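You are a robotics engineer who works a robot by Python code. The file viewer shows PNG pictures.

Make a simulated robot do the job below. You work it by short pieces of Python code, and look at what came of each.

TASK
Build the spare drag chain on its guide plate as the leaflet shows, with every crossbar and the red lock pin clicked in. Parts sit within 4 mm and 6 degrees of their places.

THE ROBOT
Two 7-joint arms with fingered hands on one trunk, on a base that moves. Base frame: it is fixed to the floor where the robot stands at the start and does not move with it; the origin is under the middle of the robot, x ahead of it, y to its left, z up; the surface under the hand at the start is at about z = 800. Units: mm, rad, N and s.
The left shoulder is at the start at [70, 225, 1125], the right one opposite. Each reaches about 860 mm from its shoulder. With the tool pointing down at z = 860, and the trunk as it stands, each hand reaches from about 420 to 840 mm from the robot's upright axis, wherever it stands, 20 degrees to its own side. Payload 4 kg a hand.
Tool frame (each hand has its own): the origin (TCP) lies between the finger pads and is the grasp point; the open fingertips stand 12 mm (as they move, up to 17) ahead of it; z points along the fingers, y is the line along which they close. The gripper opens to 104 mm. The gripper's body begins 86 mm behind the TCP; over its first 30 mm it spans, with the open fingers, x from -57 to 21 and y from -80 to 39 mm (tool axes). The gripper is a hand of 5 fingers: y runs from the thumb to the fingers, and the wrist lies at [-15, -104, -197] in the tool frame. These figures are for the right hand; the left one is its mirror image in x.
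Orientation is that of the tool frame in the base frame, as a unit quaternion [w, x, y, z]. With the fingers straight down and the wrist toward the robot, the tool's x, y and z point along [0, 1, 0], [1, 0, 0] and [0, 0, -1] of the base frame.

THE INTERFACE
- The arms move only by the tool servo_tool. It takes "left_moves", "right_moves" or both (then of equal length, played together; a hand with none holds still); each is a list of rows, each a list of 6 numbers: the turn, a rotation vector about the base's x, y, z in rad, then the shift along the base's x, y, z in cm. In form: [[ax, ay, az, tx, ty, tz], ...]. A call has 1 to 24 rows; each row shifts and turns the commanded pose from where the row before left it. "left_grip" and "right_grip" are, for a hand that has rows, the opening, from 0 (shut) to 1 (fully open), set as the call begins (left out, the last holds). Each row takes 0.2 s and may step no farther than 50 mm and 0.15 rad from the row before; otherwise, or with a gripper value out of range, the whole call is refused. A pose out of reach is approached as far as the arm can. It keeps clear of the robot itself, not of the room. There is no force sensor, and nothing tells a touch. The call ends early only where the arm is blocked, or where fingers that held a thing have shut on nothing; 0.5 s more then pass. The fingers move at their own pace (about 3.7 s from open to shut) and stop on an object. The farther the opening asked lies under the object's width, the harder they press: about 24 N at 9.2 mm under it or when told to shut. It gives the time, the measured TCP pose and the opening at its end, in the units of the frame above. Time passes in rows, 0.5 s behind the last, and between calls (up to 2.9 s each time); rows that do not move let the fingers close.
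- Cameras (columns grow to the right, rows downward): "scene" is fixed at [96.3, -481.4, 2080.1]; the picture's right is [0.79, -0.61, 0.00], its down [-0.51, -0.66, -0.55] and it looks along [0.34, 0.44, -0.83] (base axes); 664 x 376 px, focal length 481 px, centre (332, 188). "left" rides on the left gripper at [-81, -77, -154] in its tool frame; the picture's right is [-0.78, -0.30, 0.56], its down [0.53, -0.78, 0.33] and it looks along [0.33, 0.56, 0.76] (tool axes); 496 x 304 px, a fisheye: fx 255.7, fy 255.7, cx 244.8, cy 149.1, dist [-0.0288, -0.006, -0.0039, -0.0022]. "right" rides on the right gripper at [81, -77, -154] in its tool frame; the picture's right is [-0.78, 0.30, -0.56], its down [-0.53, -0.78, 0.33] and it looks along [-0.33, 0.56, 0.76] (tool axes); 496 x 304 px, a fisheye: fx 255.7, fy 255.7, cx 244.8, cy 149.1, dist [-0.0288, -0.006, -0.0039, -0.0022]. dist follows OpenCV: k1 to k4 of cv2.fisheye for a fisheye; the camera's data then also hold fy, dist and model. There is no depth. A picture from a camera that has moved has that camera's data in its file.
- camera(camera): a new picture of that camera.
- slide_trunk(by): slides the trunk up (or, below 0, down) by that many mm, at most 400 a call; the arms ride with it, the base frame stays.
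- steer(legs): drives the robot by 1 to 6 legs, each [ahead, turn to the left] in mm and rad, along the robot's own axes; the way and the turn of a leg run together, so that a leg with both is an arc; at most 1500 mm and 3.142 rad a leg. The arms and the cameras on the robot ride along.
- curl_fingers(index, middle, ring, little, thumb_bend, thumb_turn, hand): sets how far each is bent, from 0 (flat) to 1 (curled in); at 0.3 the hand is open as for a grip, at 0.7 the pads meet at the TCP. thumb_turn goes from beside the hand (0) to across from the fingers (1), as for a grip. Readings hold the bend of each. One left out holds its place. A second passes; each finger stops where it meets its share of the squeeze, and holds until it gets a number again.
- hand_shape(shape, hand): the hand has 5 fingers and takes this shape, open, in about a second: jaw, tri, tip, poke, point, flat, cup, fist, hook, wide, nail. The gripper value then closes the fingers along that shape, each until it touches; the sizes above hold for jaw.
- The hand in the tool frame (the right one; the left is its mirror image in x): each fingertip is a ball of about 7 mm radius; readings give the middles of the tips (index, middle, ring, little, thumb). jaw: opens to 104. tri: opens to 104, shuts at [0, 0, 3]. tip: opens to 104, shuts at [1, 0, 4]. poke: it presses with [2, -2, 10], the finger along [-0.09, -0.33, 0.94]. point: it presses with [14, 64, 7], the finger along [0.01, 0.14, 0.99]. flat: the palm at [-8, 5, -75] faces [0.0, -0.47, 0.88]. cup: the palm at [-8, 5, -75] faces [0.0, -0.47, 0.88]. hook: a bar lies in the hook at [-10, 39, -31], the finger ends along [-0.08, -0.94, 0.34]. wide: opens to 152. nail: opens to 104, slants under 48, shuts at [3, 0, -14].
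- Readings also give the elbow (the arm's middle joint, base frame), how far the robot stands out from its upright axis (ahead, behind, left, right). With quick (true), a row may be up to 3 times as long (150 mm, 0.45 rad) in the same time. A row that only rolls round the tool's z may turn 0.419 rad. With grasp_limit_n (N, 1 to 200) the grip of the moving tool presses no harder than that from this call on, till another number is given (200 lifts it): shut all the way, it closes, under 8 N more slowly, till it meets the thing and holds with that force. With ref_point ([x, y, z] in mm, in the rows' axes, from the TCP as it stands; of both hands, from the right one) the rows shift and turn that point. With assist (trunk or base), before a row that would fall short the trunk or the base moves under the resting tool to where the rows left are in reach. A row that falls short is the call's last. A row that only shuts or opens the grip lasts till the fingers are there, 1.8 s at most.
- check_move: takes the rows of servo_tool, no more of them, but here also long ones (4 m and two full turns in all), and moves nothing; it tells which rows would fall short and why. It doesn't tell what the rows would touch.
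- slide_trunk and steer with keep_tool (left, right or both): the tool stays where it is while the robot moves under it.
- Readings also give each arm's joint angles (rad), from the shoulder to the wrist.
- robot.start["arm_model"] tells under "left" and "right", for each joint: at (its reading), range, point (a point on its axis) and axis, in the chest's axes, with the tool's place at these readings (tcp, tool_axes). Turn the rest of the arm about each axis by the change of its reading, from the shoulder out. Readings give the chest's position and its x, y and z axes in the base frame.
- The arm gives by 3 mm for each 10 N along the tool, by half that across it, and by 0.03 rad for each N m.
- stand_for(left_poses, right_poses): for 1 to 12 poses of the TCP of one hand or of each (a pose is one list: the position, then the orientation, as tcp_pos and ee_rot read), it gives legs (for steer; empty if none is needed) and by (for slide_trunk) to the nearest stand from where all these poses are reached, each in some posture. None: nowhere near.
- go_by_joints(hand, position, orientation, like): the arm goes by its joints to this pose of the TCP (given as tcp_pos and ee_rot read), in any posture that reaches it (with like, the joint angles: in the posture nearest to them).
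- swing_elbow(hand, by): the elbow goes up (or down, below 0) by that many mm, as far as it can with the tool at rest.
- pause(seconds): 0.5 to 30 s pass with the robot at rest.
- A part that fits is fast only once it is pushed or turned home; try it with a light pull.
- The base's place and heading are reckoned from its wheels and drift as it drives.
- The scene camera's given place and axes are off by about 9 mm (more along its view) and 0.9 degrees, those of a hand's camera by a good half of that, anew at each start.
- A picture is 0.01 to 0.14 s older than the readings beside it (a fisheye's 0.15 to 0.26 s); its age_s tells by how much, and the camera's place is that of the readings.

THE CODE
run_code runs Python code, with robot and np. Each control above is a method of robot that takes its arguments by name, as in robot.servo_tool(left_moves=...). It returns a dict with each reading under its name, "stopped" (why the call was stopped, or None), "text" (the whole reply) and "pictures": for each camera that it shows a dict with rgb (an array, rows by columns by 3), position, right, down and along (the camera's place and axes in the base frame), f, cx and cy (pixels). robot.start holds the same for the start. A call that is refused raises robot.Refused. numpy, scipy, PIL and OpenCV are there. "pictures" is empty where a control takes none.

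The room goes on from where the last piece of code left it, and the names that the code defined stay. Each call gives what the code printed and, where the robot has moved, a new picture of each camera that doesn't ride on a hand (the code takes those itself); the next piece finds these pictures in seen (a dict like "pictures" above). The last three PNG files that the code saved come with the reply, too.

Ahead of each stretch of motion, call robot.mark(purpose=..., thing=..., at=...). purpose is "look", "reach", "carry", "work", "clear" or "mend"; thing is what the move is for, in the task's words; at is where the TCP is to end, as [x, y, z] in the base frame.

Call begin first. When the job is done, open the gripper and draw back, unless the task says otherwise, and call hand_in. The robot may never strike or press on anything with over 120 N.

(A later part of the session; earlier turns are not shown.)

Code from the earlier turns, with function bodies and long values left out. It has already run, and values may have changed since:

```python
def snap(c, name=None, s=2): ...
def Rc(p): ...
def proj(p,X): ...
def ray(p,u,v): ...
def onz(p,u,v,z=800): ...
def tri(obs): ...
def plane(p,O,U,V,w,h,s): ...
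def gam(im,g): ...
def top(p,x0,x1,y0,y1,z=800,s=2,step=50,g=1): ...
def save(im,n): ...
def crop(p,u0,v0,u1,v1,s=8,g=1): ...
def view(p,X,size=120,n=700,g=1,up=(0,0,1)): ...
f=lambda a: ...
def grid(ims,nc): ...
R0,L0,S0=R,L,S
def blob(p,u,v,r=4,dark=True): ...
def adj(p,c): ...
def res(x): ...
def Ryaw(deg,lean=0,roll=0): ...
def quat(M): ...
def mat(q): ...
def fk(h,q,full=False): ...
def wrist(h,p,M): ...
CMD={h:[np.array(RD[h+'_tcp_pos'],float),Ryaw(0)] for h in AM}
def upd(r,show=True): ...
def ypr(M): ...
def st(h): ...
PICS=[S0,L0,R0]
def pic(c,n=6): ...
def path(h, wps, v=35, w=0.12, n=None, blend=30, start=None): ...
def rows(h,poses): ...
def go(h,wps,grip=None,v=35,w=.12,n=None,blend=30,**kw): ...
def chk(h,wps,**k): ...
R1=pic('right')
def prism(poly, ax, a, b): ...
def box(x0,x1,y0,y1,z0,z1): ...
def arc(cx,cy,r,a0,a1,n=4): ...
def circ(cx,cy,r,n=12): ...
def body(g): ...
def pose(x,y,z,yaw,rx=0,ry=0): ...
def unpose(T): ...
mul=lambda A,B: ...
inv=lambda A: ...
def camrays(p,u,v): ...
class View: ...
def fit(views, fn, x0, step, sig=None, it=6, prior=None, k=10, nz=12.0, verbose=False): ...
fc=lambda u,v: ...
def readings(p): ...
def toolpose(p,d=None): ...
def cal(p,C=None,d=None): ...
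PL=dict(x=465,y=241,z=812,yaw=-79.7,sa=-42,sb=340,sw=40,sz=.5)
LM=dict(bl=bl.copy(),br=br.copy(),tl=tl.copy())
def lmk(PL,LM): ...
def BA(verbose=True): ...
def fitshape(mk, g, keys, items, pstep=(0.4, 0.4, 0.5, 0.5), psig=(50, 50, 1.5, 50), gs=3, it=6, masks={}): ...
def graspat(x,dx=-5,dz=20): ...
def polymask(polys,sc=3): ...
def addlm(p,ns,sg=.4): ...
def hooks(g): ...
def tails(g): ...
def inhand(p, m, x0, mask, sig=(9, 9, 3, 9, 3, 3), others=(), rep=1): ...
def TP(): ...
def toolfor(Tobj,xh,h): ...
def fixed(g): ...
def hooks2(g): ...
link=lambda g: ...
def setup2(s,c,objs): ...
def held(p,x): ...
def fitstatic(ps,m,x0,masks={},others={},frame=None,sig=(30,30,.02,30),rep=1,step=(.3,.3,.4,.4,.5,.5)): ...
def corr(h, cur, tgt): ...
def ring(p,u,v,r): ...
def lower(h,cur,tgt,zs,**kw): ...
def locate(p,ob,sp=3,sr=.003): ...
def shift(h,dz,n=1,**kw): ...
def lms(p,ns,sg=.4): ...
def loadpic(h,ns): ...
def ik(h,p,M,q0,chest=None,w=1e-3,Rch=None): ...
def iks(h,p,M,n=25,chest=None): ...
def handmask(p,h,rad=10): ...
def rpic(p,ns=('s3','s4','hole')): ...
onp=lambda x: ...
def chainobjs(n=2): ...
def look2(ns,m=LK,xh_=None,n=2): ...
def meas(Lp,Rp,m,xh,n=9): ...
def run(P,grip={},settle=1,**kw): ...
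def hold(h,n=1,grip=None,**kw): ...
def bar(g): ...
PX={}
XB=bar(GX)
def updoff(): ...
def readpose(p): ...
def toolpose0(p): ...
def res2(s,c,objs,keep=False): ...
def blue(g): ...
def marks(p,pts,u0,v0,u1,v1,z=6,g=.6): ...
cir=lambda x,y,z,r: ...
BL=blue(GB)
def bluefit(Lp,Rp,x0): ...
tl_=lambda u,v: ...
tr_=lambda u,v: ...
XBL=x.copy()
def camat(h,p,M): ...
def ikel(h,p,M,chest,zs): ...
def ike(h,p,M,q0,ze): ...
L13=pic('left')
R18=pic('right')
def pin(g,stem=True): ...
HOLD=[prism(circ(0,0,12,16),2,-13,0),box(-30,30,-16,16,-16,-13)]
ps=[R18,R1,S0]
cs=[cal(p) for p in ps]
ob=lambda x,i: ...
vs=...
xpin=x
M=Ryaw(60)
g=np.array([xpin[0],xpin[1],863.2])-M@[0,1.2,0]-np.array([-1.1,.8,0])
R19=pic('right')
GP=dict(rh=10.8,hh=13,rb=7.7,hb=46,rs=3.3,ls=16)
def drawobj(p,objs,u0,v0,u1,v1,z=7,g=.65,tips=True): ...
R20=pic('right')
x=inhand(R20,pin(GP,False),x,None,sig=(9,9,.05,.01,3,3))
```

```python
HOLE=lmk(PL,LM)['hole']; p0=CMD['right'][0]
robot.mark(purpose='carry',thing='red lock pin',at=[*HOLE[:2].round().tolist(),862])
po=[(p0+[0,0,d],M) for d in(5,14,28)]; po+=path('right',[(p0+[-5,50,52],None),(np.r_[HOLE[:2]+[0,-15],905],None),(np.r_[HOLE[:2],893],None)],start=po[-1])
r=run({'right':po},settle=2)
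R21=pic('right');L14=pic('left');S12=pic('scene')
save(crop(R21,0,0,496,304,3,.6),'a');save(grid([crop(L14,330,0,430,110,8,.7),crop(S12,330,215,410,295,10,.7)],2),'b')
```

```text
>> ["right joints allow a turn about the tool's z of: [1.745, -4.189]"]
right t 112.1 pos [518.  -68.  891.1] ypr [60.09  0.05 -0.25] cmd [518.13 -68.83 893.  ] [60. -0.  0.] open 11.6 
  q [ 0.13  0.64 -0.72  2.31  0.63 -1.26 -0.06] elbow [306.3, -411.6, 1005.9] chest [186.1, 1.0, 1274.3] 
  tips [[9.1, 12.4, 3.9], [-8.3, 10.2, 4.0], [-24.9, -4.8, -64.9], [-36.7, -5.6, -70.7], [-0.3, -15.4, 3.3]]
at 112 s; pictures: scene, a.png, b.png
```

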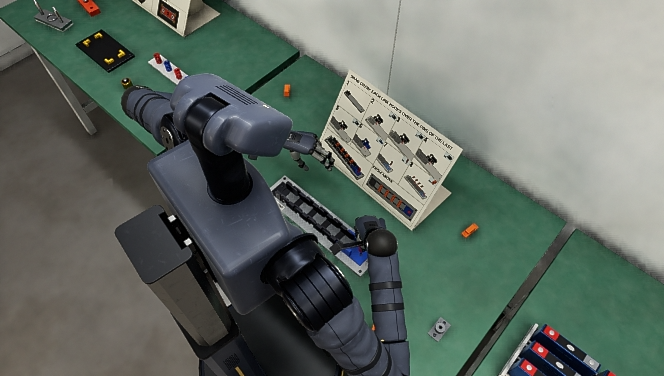

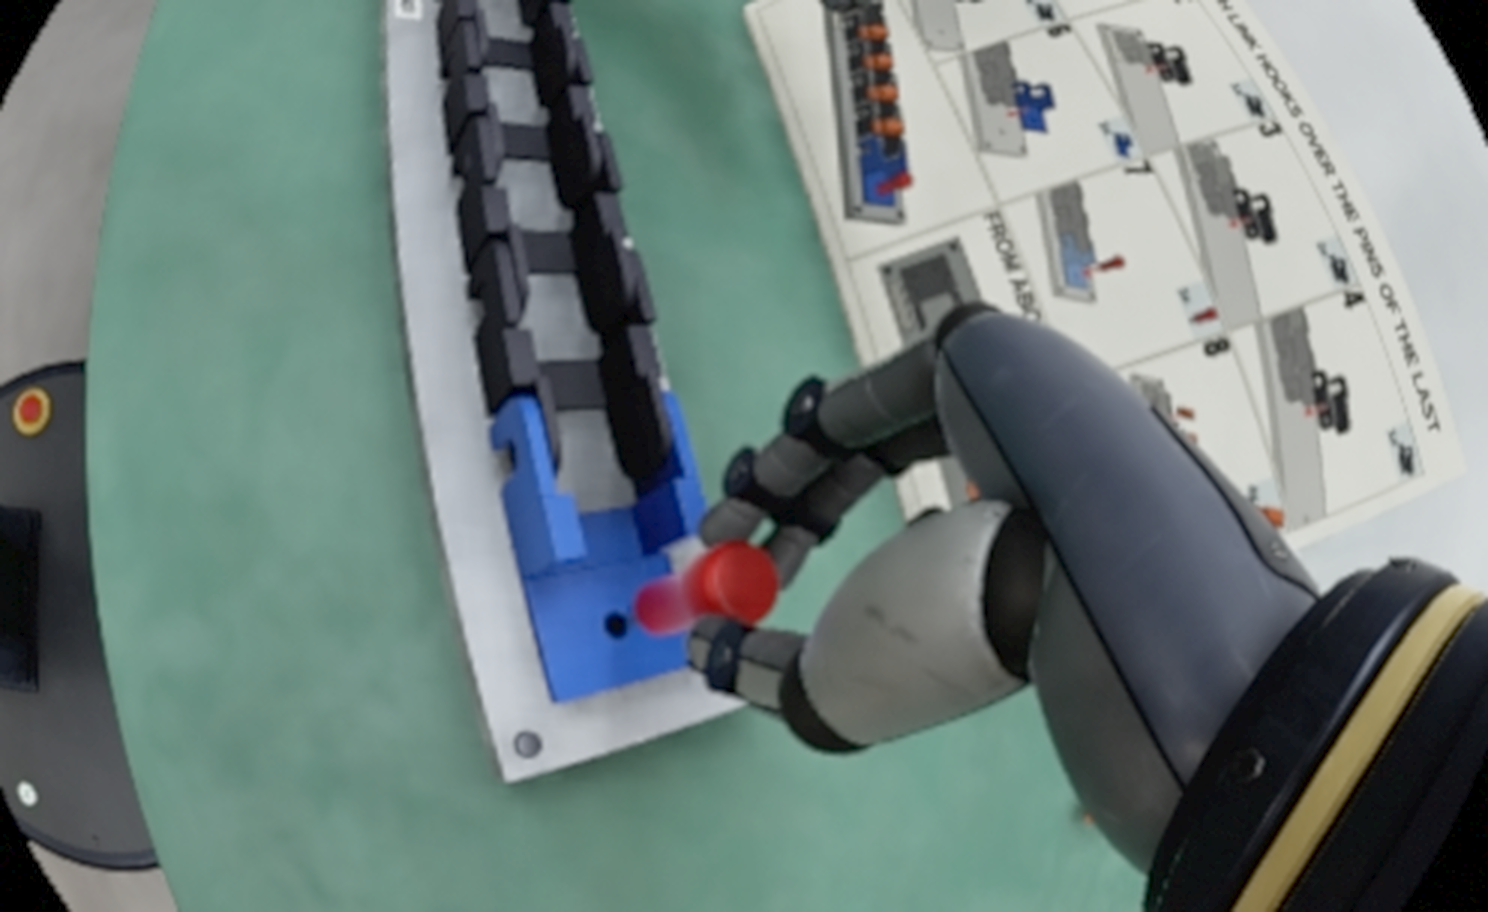

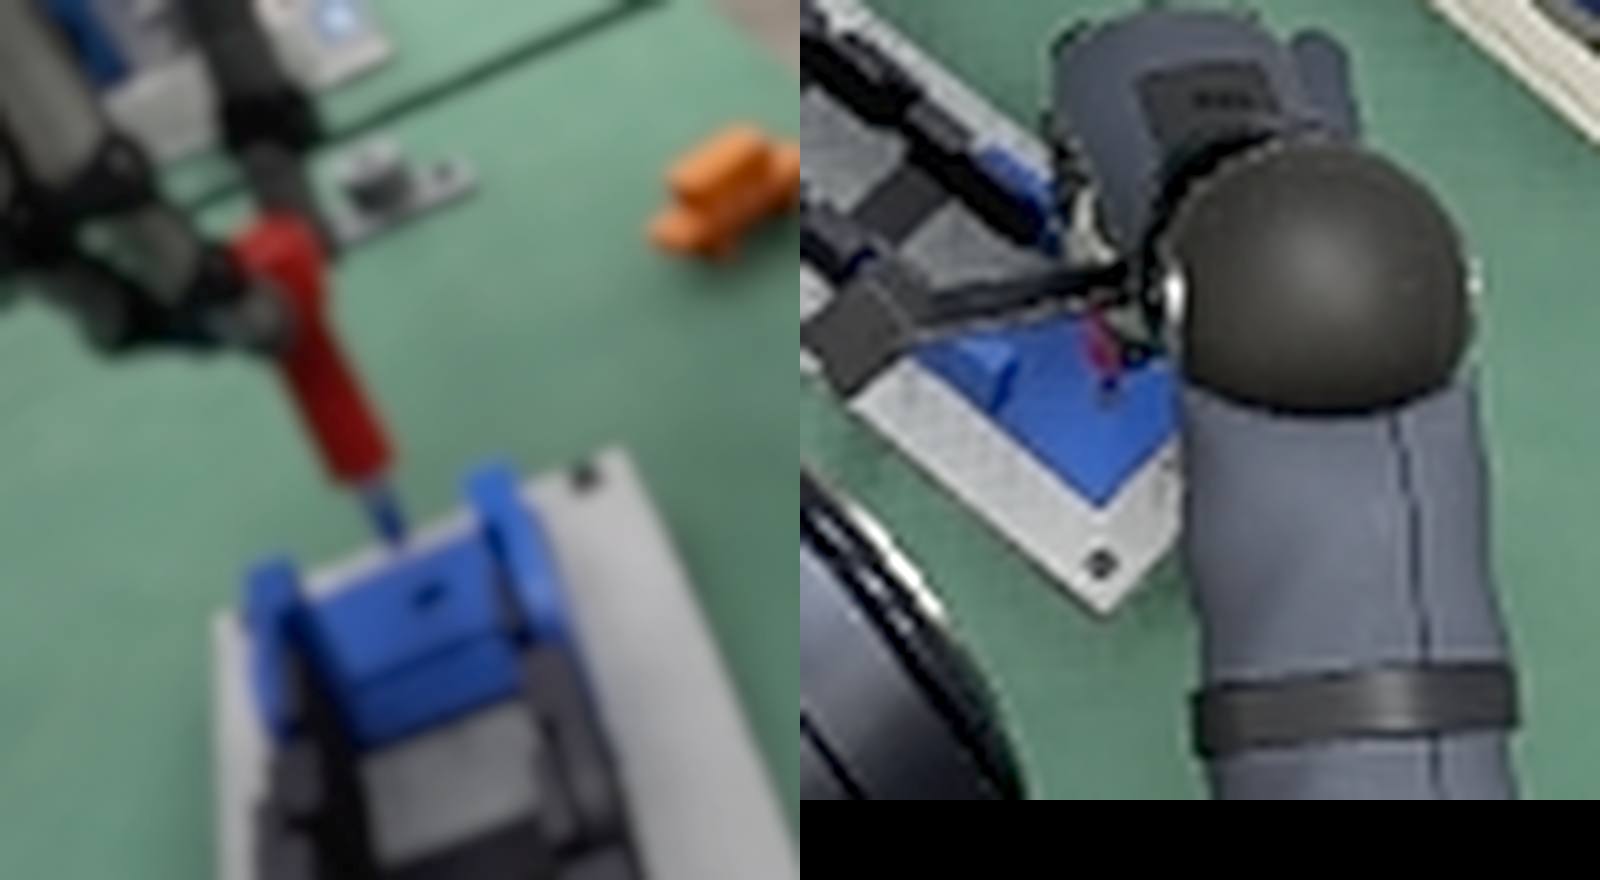

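```python
LM['bh']=TP()[0]+TP()[1]@[309.9,.3,5.3]
locate(R21,lms(R21,['s4','bh'])+[(R21,'c4',(f(506),f(783)),.7),(R21,'bl',(f(743),f(5)),1.)],1,.002)
locate(L14,[(L14,'s4',(330+585/8-.44,479/8-.44),.5),(L14,'bh',blob(L14,383.2,73.8,4),.3),(L14,'br',(f(920),f(298)),1.)],1,.002); print(blob(L14,383.2,73.8,4),proj(cal(L14),LM['bh']))
MP=polymask([[(1488,912),(680,912),(682,640),(700,612),(750,612),(800,630),(820,590),(900,500),(1488,500)],[(690,535),(720,460),(830,380),(900,470),(790,590),(783,560),(755,538),(720,540),(705,548)]])
MPL=np.zeros((304,496),bool); MPL[:45,330:367]=1; MPL[:27,330:380]=1; MPL[14:32,371:392]=1
def pinm(g):
    return [prism(circ(0,0,10.8,20),2,g['hb']-8,g['hb']),prism(circ(0,0,9.6,20),2,g['hb']-13,g['hb']-7),prism(circ(0,0,g['rb'],20),2,0,g['hb']-12)]
ps=[R21,L14]; cs=[cal(p) for p in ps]; OB=[(BL,onp(XBL))]
ob=lambda x,i:[(pinm(dict(hb=x[5],rb=x[6])),onp([*x[:3],0,x[3],x[4]]))]+(OB if i==0 else [])
x=np.array([310,0,34,0,0,46,7.5])
for rep in range(3):
    vs=[View(p,ob(x,i)[:1],mask=m,cell=8) for i,(p,m) in enumerate(zip(ps,[MP,MPL]))]; x=fit(vs,lambda x,i:(cs[i],ob(x,i)),x,[.3,.3,.3,.5,.5,.4,.3],sig=[9,9,9,9,9,2,.5]); print(x,fit.rms)
T=pose(*x[:3],0,x[3],x[4]); print('tip',T[0]+T[1]@[0,0,-15]); xp_=x
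STEM=[prism(circ(0,0,3,12),2,-15,0)]
save(grid([drawobj(R21,ob(x,1)+[(STEM,ob(x,1)[0][1])],190,160,280,240,9),drawobj(L14,ob(x,1)+[(STEM,ob(x,1)[0][1])],345,15,405,90,10)],2),'a')
```

```text
s4 [175.67 246.85] [-0.21  0.87]; bh [205.75 207.02] None; 
tool-cmd [ 0.65  0.66 -1.79] cost 0.98
tool-cmd [ 0.44 -0.33  0.39] cost 0.51
(np.float64(383.0126798341867), np.float64(74.22384784198975)) [382.94  74.31]
[308.96  -0.82  35.49   1.66   0.72  45.34   7.95] [9.4, 4.8]
[308.99  -0.59  35.13   0.99   0.52  44.8    8.01] [9.9, 5.4]
[308.99  -0.59  35.13   0.99   0.52  44.8    8.01] [9.9, 5.3]
tip [308.86  -0.33  20.14]
at 112 s; pictures: a.png
```

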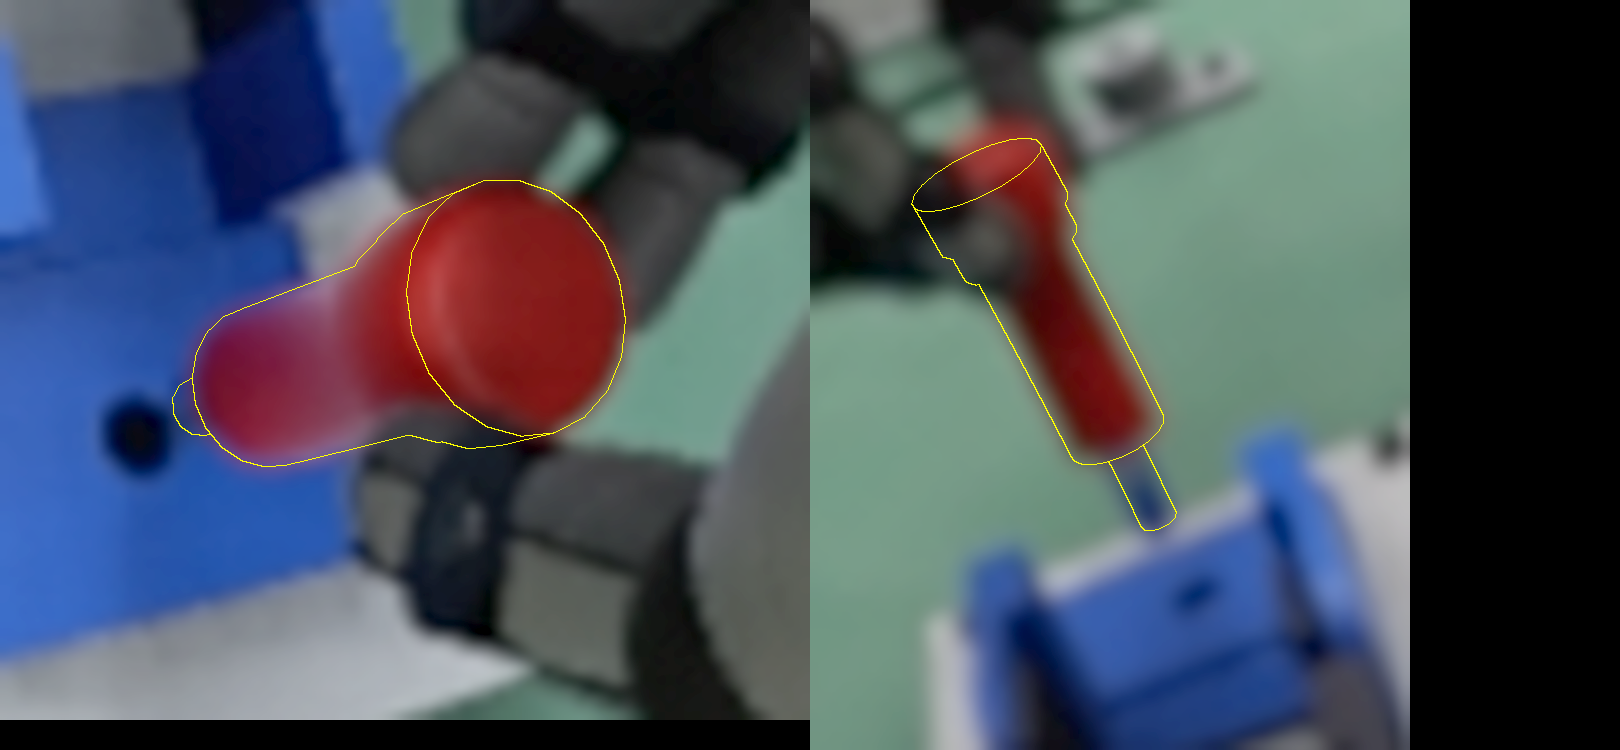

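```python
def regR(p):
    ob=lms(p,['s4']); uv=blob(p,*proj(cal(p),LM['bh']),7); locate(p,ob+[(p,'bh',uv,.3)],1,.002); print('bh res',proj(cal(p),LM['bh'])-uv)
def regL(p): locate(p,[(p,'s4',blob(p,402.7,59.4,3),.6),(p,'bh',blob(p,383.2,73.8,4),.3)],1,.002)
regR(R21)
MPL=np.zeros((304,496),bool); MPL[33:46,330:367]=1; MPL[:46,330:360]=1; MPL[:27,330:380]=1; MPL[14:33,372:392]=1
def pinfit(Rp,Lp,x,ML_):
    ps=[Rp,Lp]; cs=[cal(p) for p in ps]; x=np.array(x,float); x0=x.copy()
    ob=lambda x,i:[(pinm(dict(hb=x[5],rb=x[6])),onp([*x[:3],0,x[3],x[4]]))]+(OB if i==0 else [(STEM,onp([*x[:3],0,x[3],x[4]]))]+OB)
    for rep in range(2):
        vs=[View(p,ob(x,i)[:i+1],mask=m,cell=12) for i,(p,m) in enumerate(zip(ps,[MP,ML_]))]; x=fit(vs,lambda x,i:(cs[i],ob(x,i)),x,[.3,.3,.3,.5,.5,.4,.3],sig=[9,9,9,9,9,.1,.1],prior=x0,k=20); 
    T=pose(*x[:3],0,x[3],x[4]); print(x,fit.rms,'tip',T[0]+T[1]@[0,0,-16])
    save(grid([drawobj(Rp,ob(x,1)[:2],190,160,280,240,9),drawobj(Lp,ob(x,1)[:2],345,15,405,90,10)],2),'a'); return x
for hb in(45,49,47): xp_=pinfit(R21,L14,[309,-.6,35.5,1.5,.5,hb,7.6],MPL)
```

```text
s4 [175.44 247.65] [0.02 0.07]; 
tool-cmd [ 0.51  0.64 -1.27] cost 0.41
bh res [ 0.06 -0.04]
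[308.95  -0.54  35.07   1.12   0.53  45.14   7.89] [9.7, 5.8] tip [308.8   -0.22  19.07]
[308.97  -0.07  33.82   3.22   0.32  48.5    7.75] [10.1, 6.0] tip [308.88   0.83  17.85]
[308.95  -0.36  34.65   2.47   0.48  46.93   7.82] [10.0, 5.8] tip [308.82   0.33  18.66]
at 112 s; pictures: a.png
```

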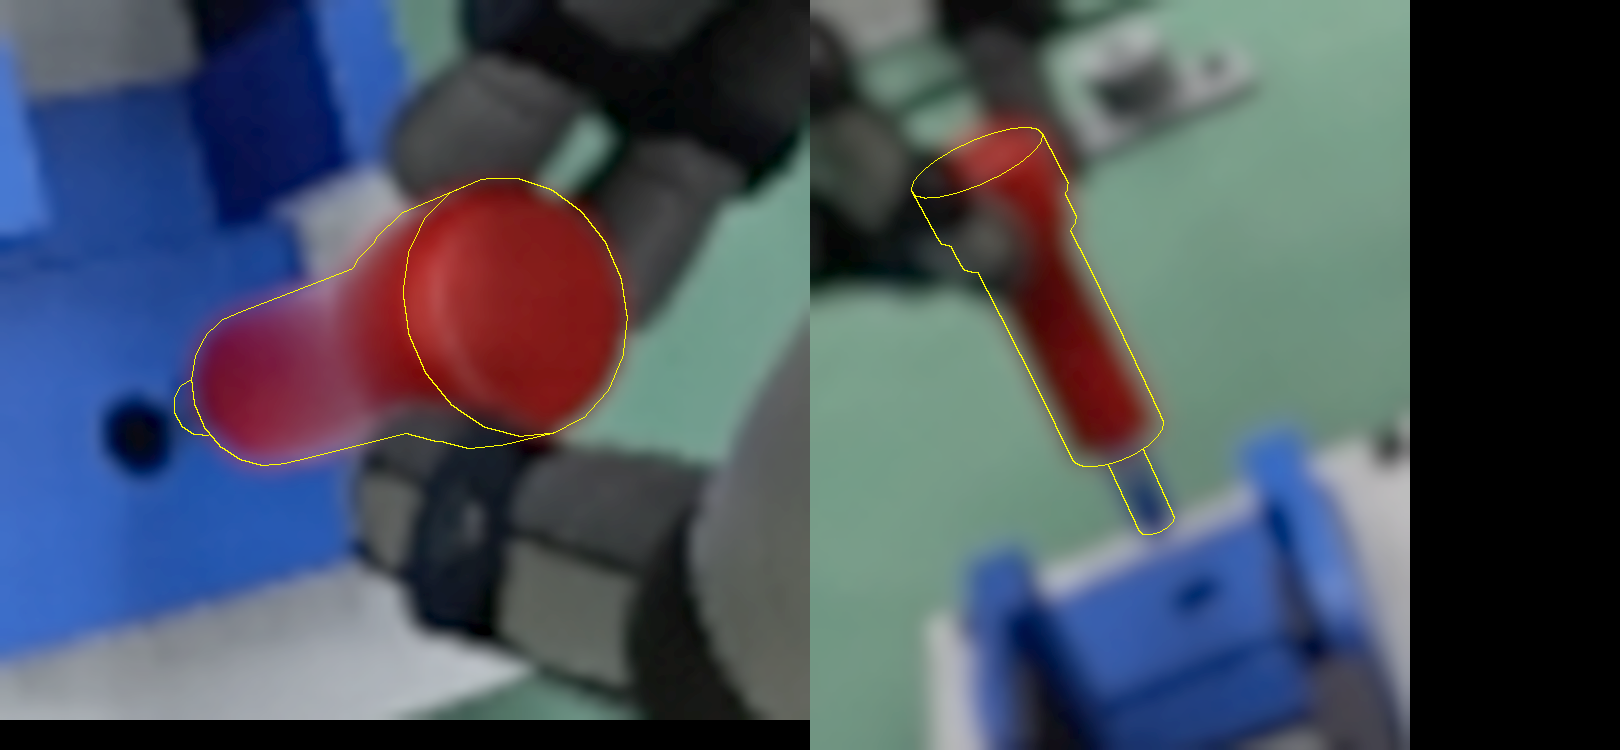

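```python
r=lower('right',[308.8,.35,18.7,0,2.4,.4],[309.9,.2,0,0,0,0],[15,11,7.5],settle=2)
R22=pic('right');L15=pic('left'); L15['d']=L14['d'].copy(); L15['T0']=L14['T0']; print(blob(L14,402.7,59.4,3),blob(L15,402.7,59.4,3))
locate(R22,lms(R22,['s4']),1,.002)
MPL2=np.roll(np.roll(MPL,7,0),2,1)
xp_=pinfit(R22,L15,[309.9,.2,23.5,0,0,47,7.8],MPL2)
save(grid([marks(R22,[cir(309.9,.3,5.3,4)],180,160,280,250,8),marks(L15,[cir(309.9,.3,5.3,4)],345,15,410,90,10)],2),'b')
```

```text
>> ["right joints allow a turn about the tool's z of: [1.745, -3.84]"]
right t 113.2 pos [519.7 -68.8 881.7] ypr [60.12  1.83  1.53] cmd [520.63 -69.06 881.77] [60.03  1.86  1.57] open 11.6 
  q [ 0.14  0.62 -0.73  2.27  0.65 -1.27 -0.06] elbow [310.0, -405.9, 1003.8] chest [186.2, 1.0, 1274.3] 
  tips [[9.1, 12.4, 3.9], [-8.3, 10.2, 4.0], [-24.9, -4.8, -64.9], [-36.7, -5.6, -70.7], [-0.3, -15.4, 3.3]]
(np.float64(402.3677437647998), np.float64(58.683641504014595)) (np.float64(402.382473716134), np.float64(58.692583023501186))
s4 [179.64 245.48] [0.24 1.59]; 
tool-cmd [-0.62  0.92 -0.44] cost 0.96
[309.34  -0.86  24.13  -0.15   0.06  46.94   7.95] [9.8, 6.9] tip [309.32  -0.9    8.13]
at 113 s; pictures: scene, a.png, b.png
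```

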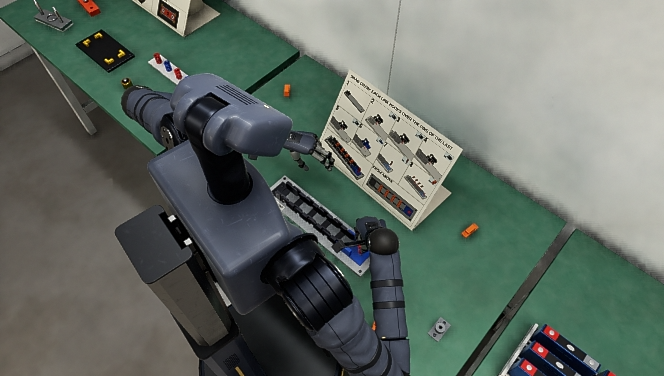

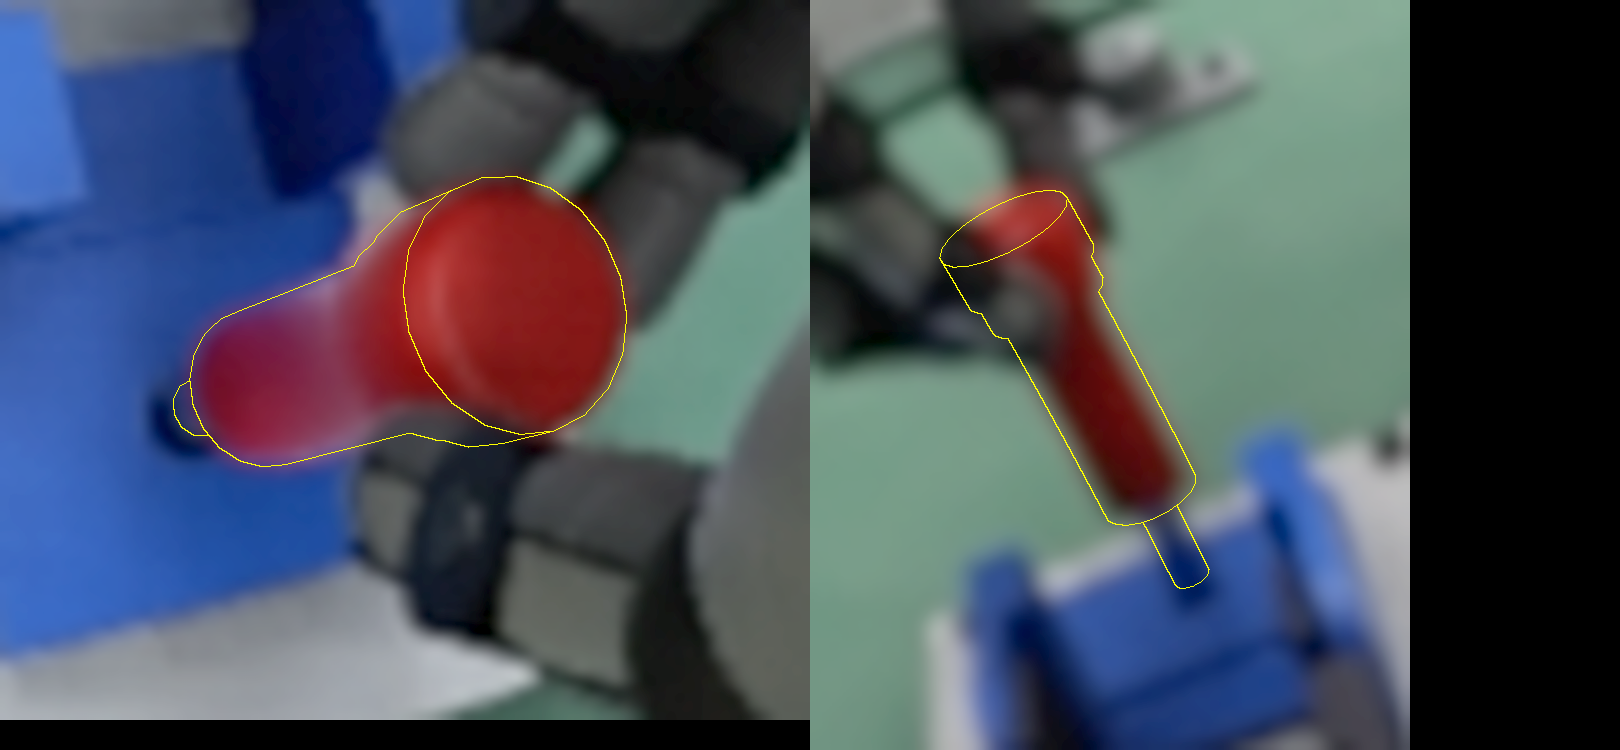

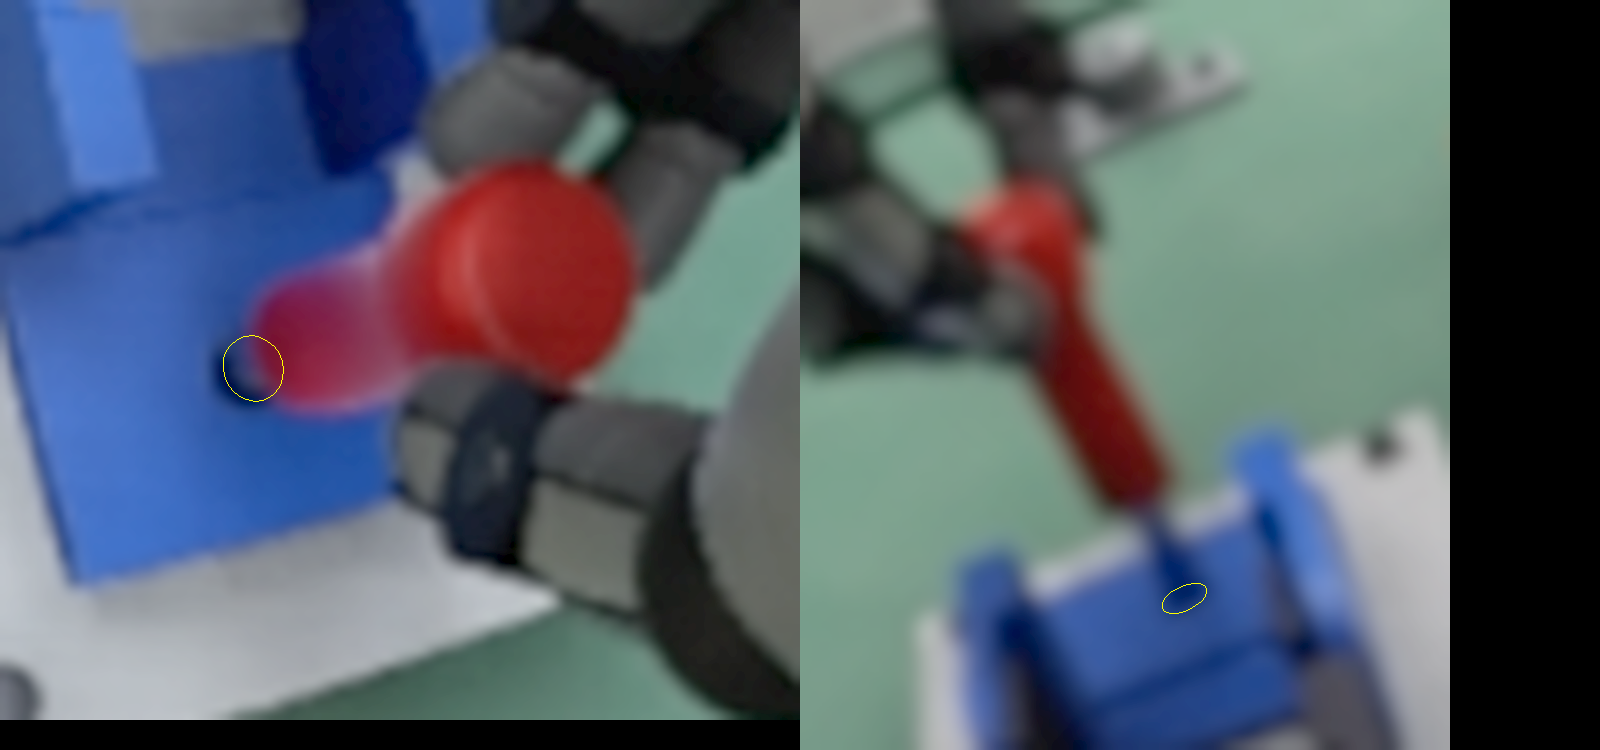

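```python
robot.mark(purpose='work',thing='red lock pin',at=[*HOLE[:2].round().tolist(),862])
r=lower('right',[309.25,-.65,8.1,0],[309.9,.15,0,0],[7.5,6,3,0,-4,-8,-11],settle=2)
R23=pic('right');R23['load']=True;L16=pic('left'); L16['d']=L14['d'].copy(); L16['T0']=L14['T0']; print(blob(L16,402.7,59.4,3))
locate(R23,lms(R23,['s4']),1,.002)
xp_=pinfit(R23,L16,[309.9,.2,6,0,0,47,7.8],np.roll(np.roll(MPL,16,0),7,1))
save(grid([marks(R23,[cir(309.9,.3,5.3,7.7)],180,150,290,250,8),marks(L16,[cir(309.9,.3,5.3,7.7)],345,15,410,90,10)],2),'b')
```

```text
>> ["right joints allow a turn about the tool's z of: [1.745, -3.84]"]
right t 115.1 pos [521.6 -67.8 866.8] ypr [60.11  1.69  1.45] cmd [521.53 -69.56 862.67] [60.03  1.86  1.57] open 12.1 
  q [ 0.11  0.62 -0.72  2.23  0.63 -1.23 -0.1 ] elbow [303.1, -402.8, 1001.6] chest [184.8, 0.7, 1275.2] 
  tips [[9.1, 12.4, 3.9], [-8.3, 10.2, 4.0], [-24.9, -4.8, -64.9], [-36.7, -5.6, -70.7], [-0.3, -15.4, 3.3]]
(np.float64(402.06924478231656), np.float64(58.800946637379056))
s4 [183.21 246.88] [0.71 1.22]; 
tool-cmd [-0.42  1.82  3.66] cost 0.64
[310.12   0.47  10.57   0.85  -1.57  46.82   7.82] [8.0, 8.3] tip [310.56   0.71  -5.43]
at 115 s; pictures: scene, a.png, b.png
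```

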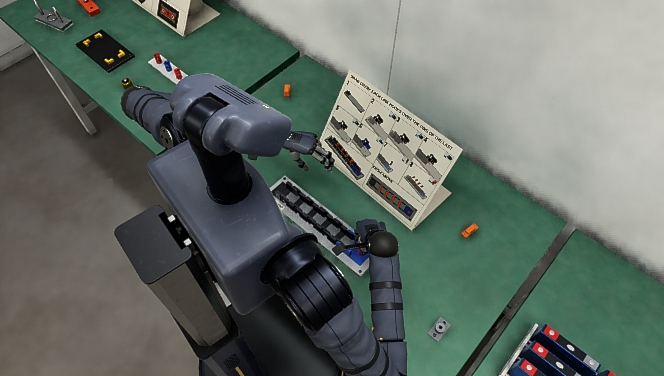

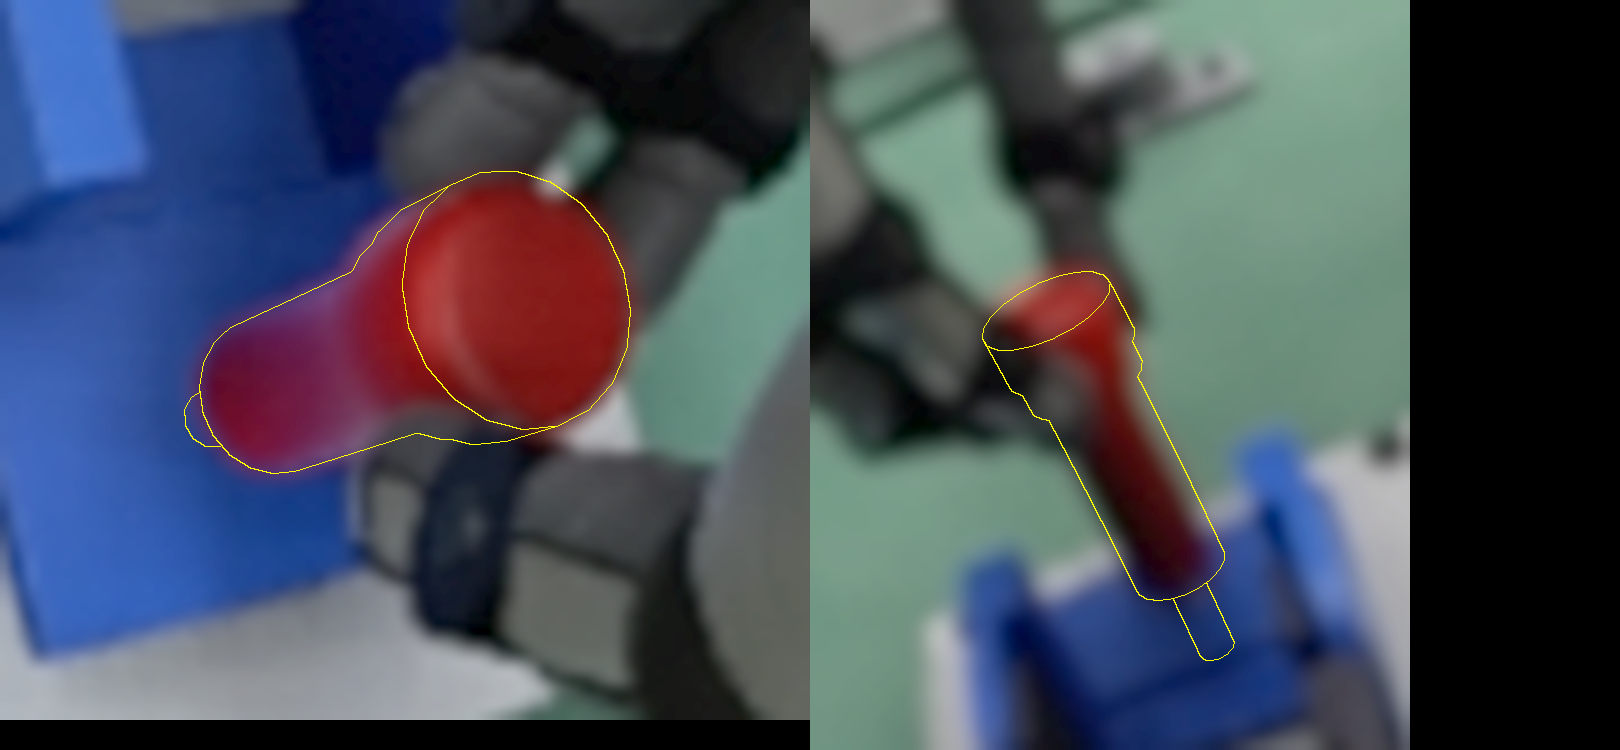

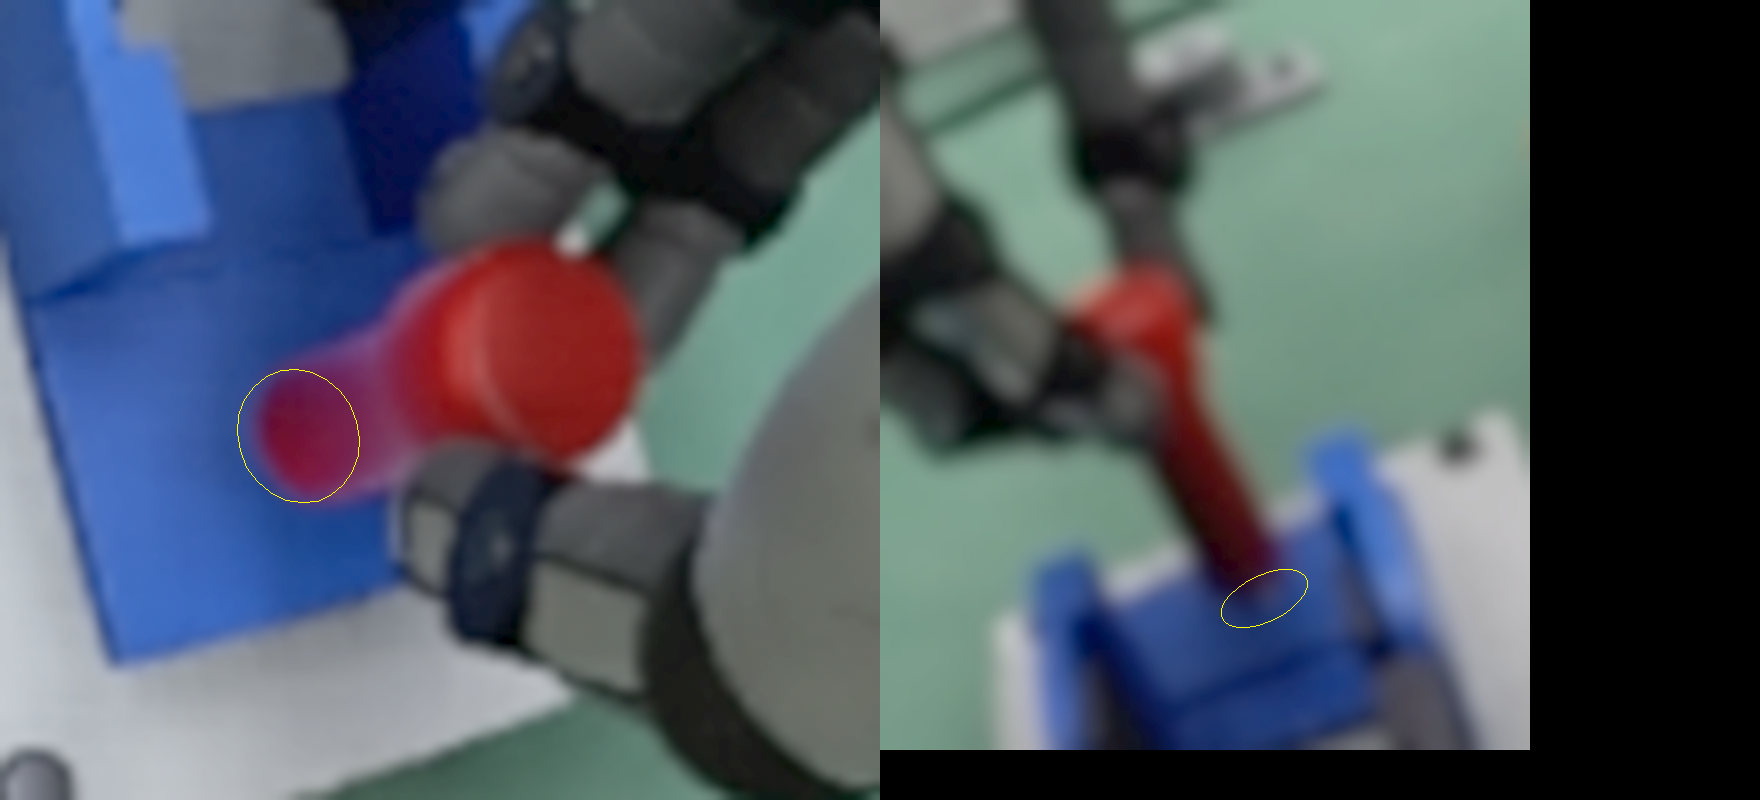

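```python
def pinlook(x0):
    Rp=pic('right');Rp['load']=True;Lp=pic('left'); Lp['d']=L14['d'].copy(); Lp['T0']=L14['T0']; print(blob(Lp,402.7,59.4,3))
    locate(Rp,lms(Rp,['s4']),1,.002)
    x=pinfit(Rp,Lp,x0,np.roll(np.roll(MPL,17,0),8,1))
    save(grid([marks(Rp,[cir(309.9,.3,5.3,7.7)],180,150,290,250,8),marks(Lp,[cir(309.9,.3,5.3,7.7)],345,15,410,90,10)],2),'a'); return x
r=shift('right',-5,3,settle=2,grasp_limit_n=26)
xp_=pinlook([309.9,.2,7,0,0,47,7.8])
```

```text
>> ["right joints allow a turn about the tool's z of: [1.745, -4.014]"]
right t 116.4 pos [520.9 -66.7 861.6] ypr [60.11  1.44  1.39] cmd [521.53 -69.56 857.67] [60.03  1.86  1.57] open 11.5 
  q [ 0.11  0.62 -0.73  2.22  0.63 -1.21 -0.1 ] elbow [302.1, -404.6, 1003.2] chest [184.6, 0.7, 1275.2] 
  tips [[10.0, 14.2, 3.9], [-11.0, 7.7, 2.3], [-24.9, -4.8, -64.9], [-36.7, -5.6, -70.7], [0.2, -13.3, 2.6]]
(np.float64(402.0592778096146), np.float64(58.85907088543289))
s4 [186.26 248.07] [-0.53  0.03]; 
tool-cmd [-0.43  1.61  3.47] cost 0.09
[309.47   0.25   8.3    1.62  -4.17  47.     8.08] [10.6, 10.0] tip [310.64   0.7   -7.65]
at 116 s; pictures: scene, a.png
```

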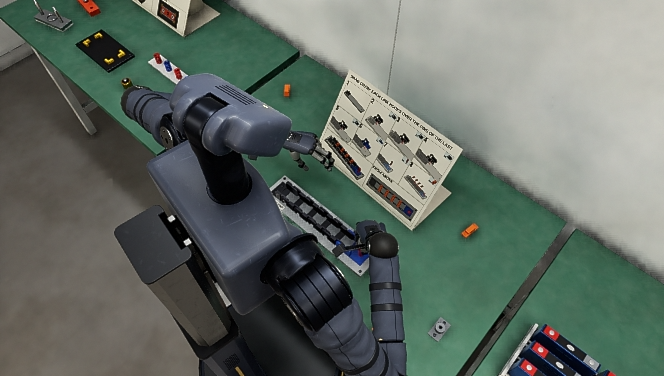

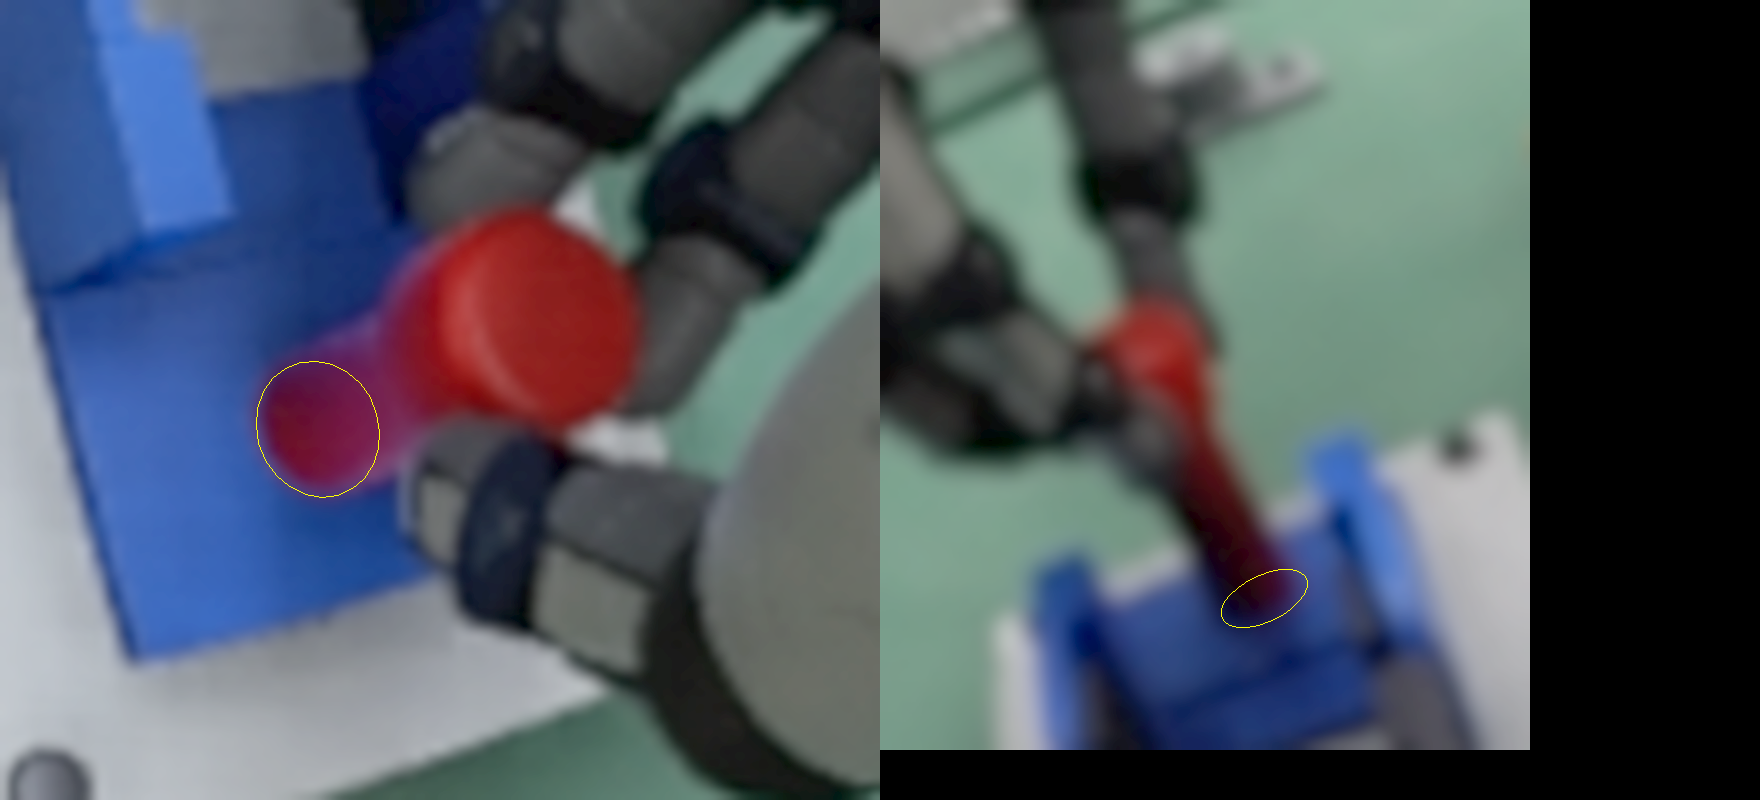

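```python
r=hold('right',1,grip=.36)
MP0=MP; MP=polymask([[(1488,912),(660,912),(665,680),(700,640),(750,650),(800,660),(820,590),(900,500),(1488,500)],[(700,505),(720,440),(830,380),(900,470),(810,545),(780,540),(745,510)]])
xp_=pinlook([309.9,.2,7,0,0,47,7.8]); Rp,Lp=PICS[-2:]
save(grid([drawobj(Rp,[(pinm(dict(hb=47,rb=7.8)),onp([310,0,5.3,0]))],180,150,290,250,8),drawobj(Lp,[(pinm(dict(hb=47,rb=7.8)),onp([310,0,5.3,0]))],345,15,410,90,10)],2),'b')
```

```text
>> ["right joints allow a turn about the tool's z of: [1.745, -4.014]"]
right t 117.9 pos [520.3 -67.9 857.7] ypr [60.11  1.77  1.31] cmd [521.53 -69.56 857.67] [60.03  1.86  1.57] open 37.2 
  q [ 0.1   0.62 -0.73  2.21  0.63 -1.2  -0.11] elbow [301.7, -405.6, 1000.9] chest [185.3, 0.7, 1275.1] 
  tips [[9.7, 26.8, 4.9], [-8.8, 26.2, 4.4], [-24.9, -7.7, -57.3], [-37.1, -8.0, -63.3], [-0.1, -26.1, 2.4]]
(np.float64(402.46908205928645), np.float64(58.74113429248765))
s4 [188.32 246.4 ] [-0.34  0.74]; 
tool-cmd [-1.02  0.91 -0.61] cost 0.22
[309.77   0.39   5.69   1.02  -1.52  46.79   7.91] [9.3, 8.5] tip [310.19   0.67 -10.3 ]
at 118 s; pictures: scene, a.png, b.png
```

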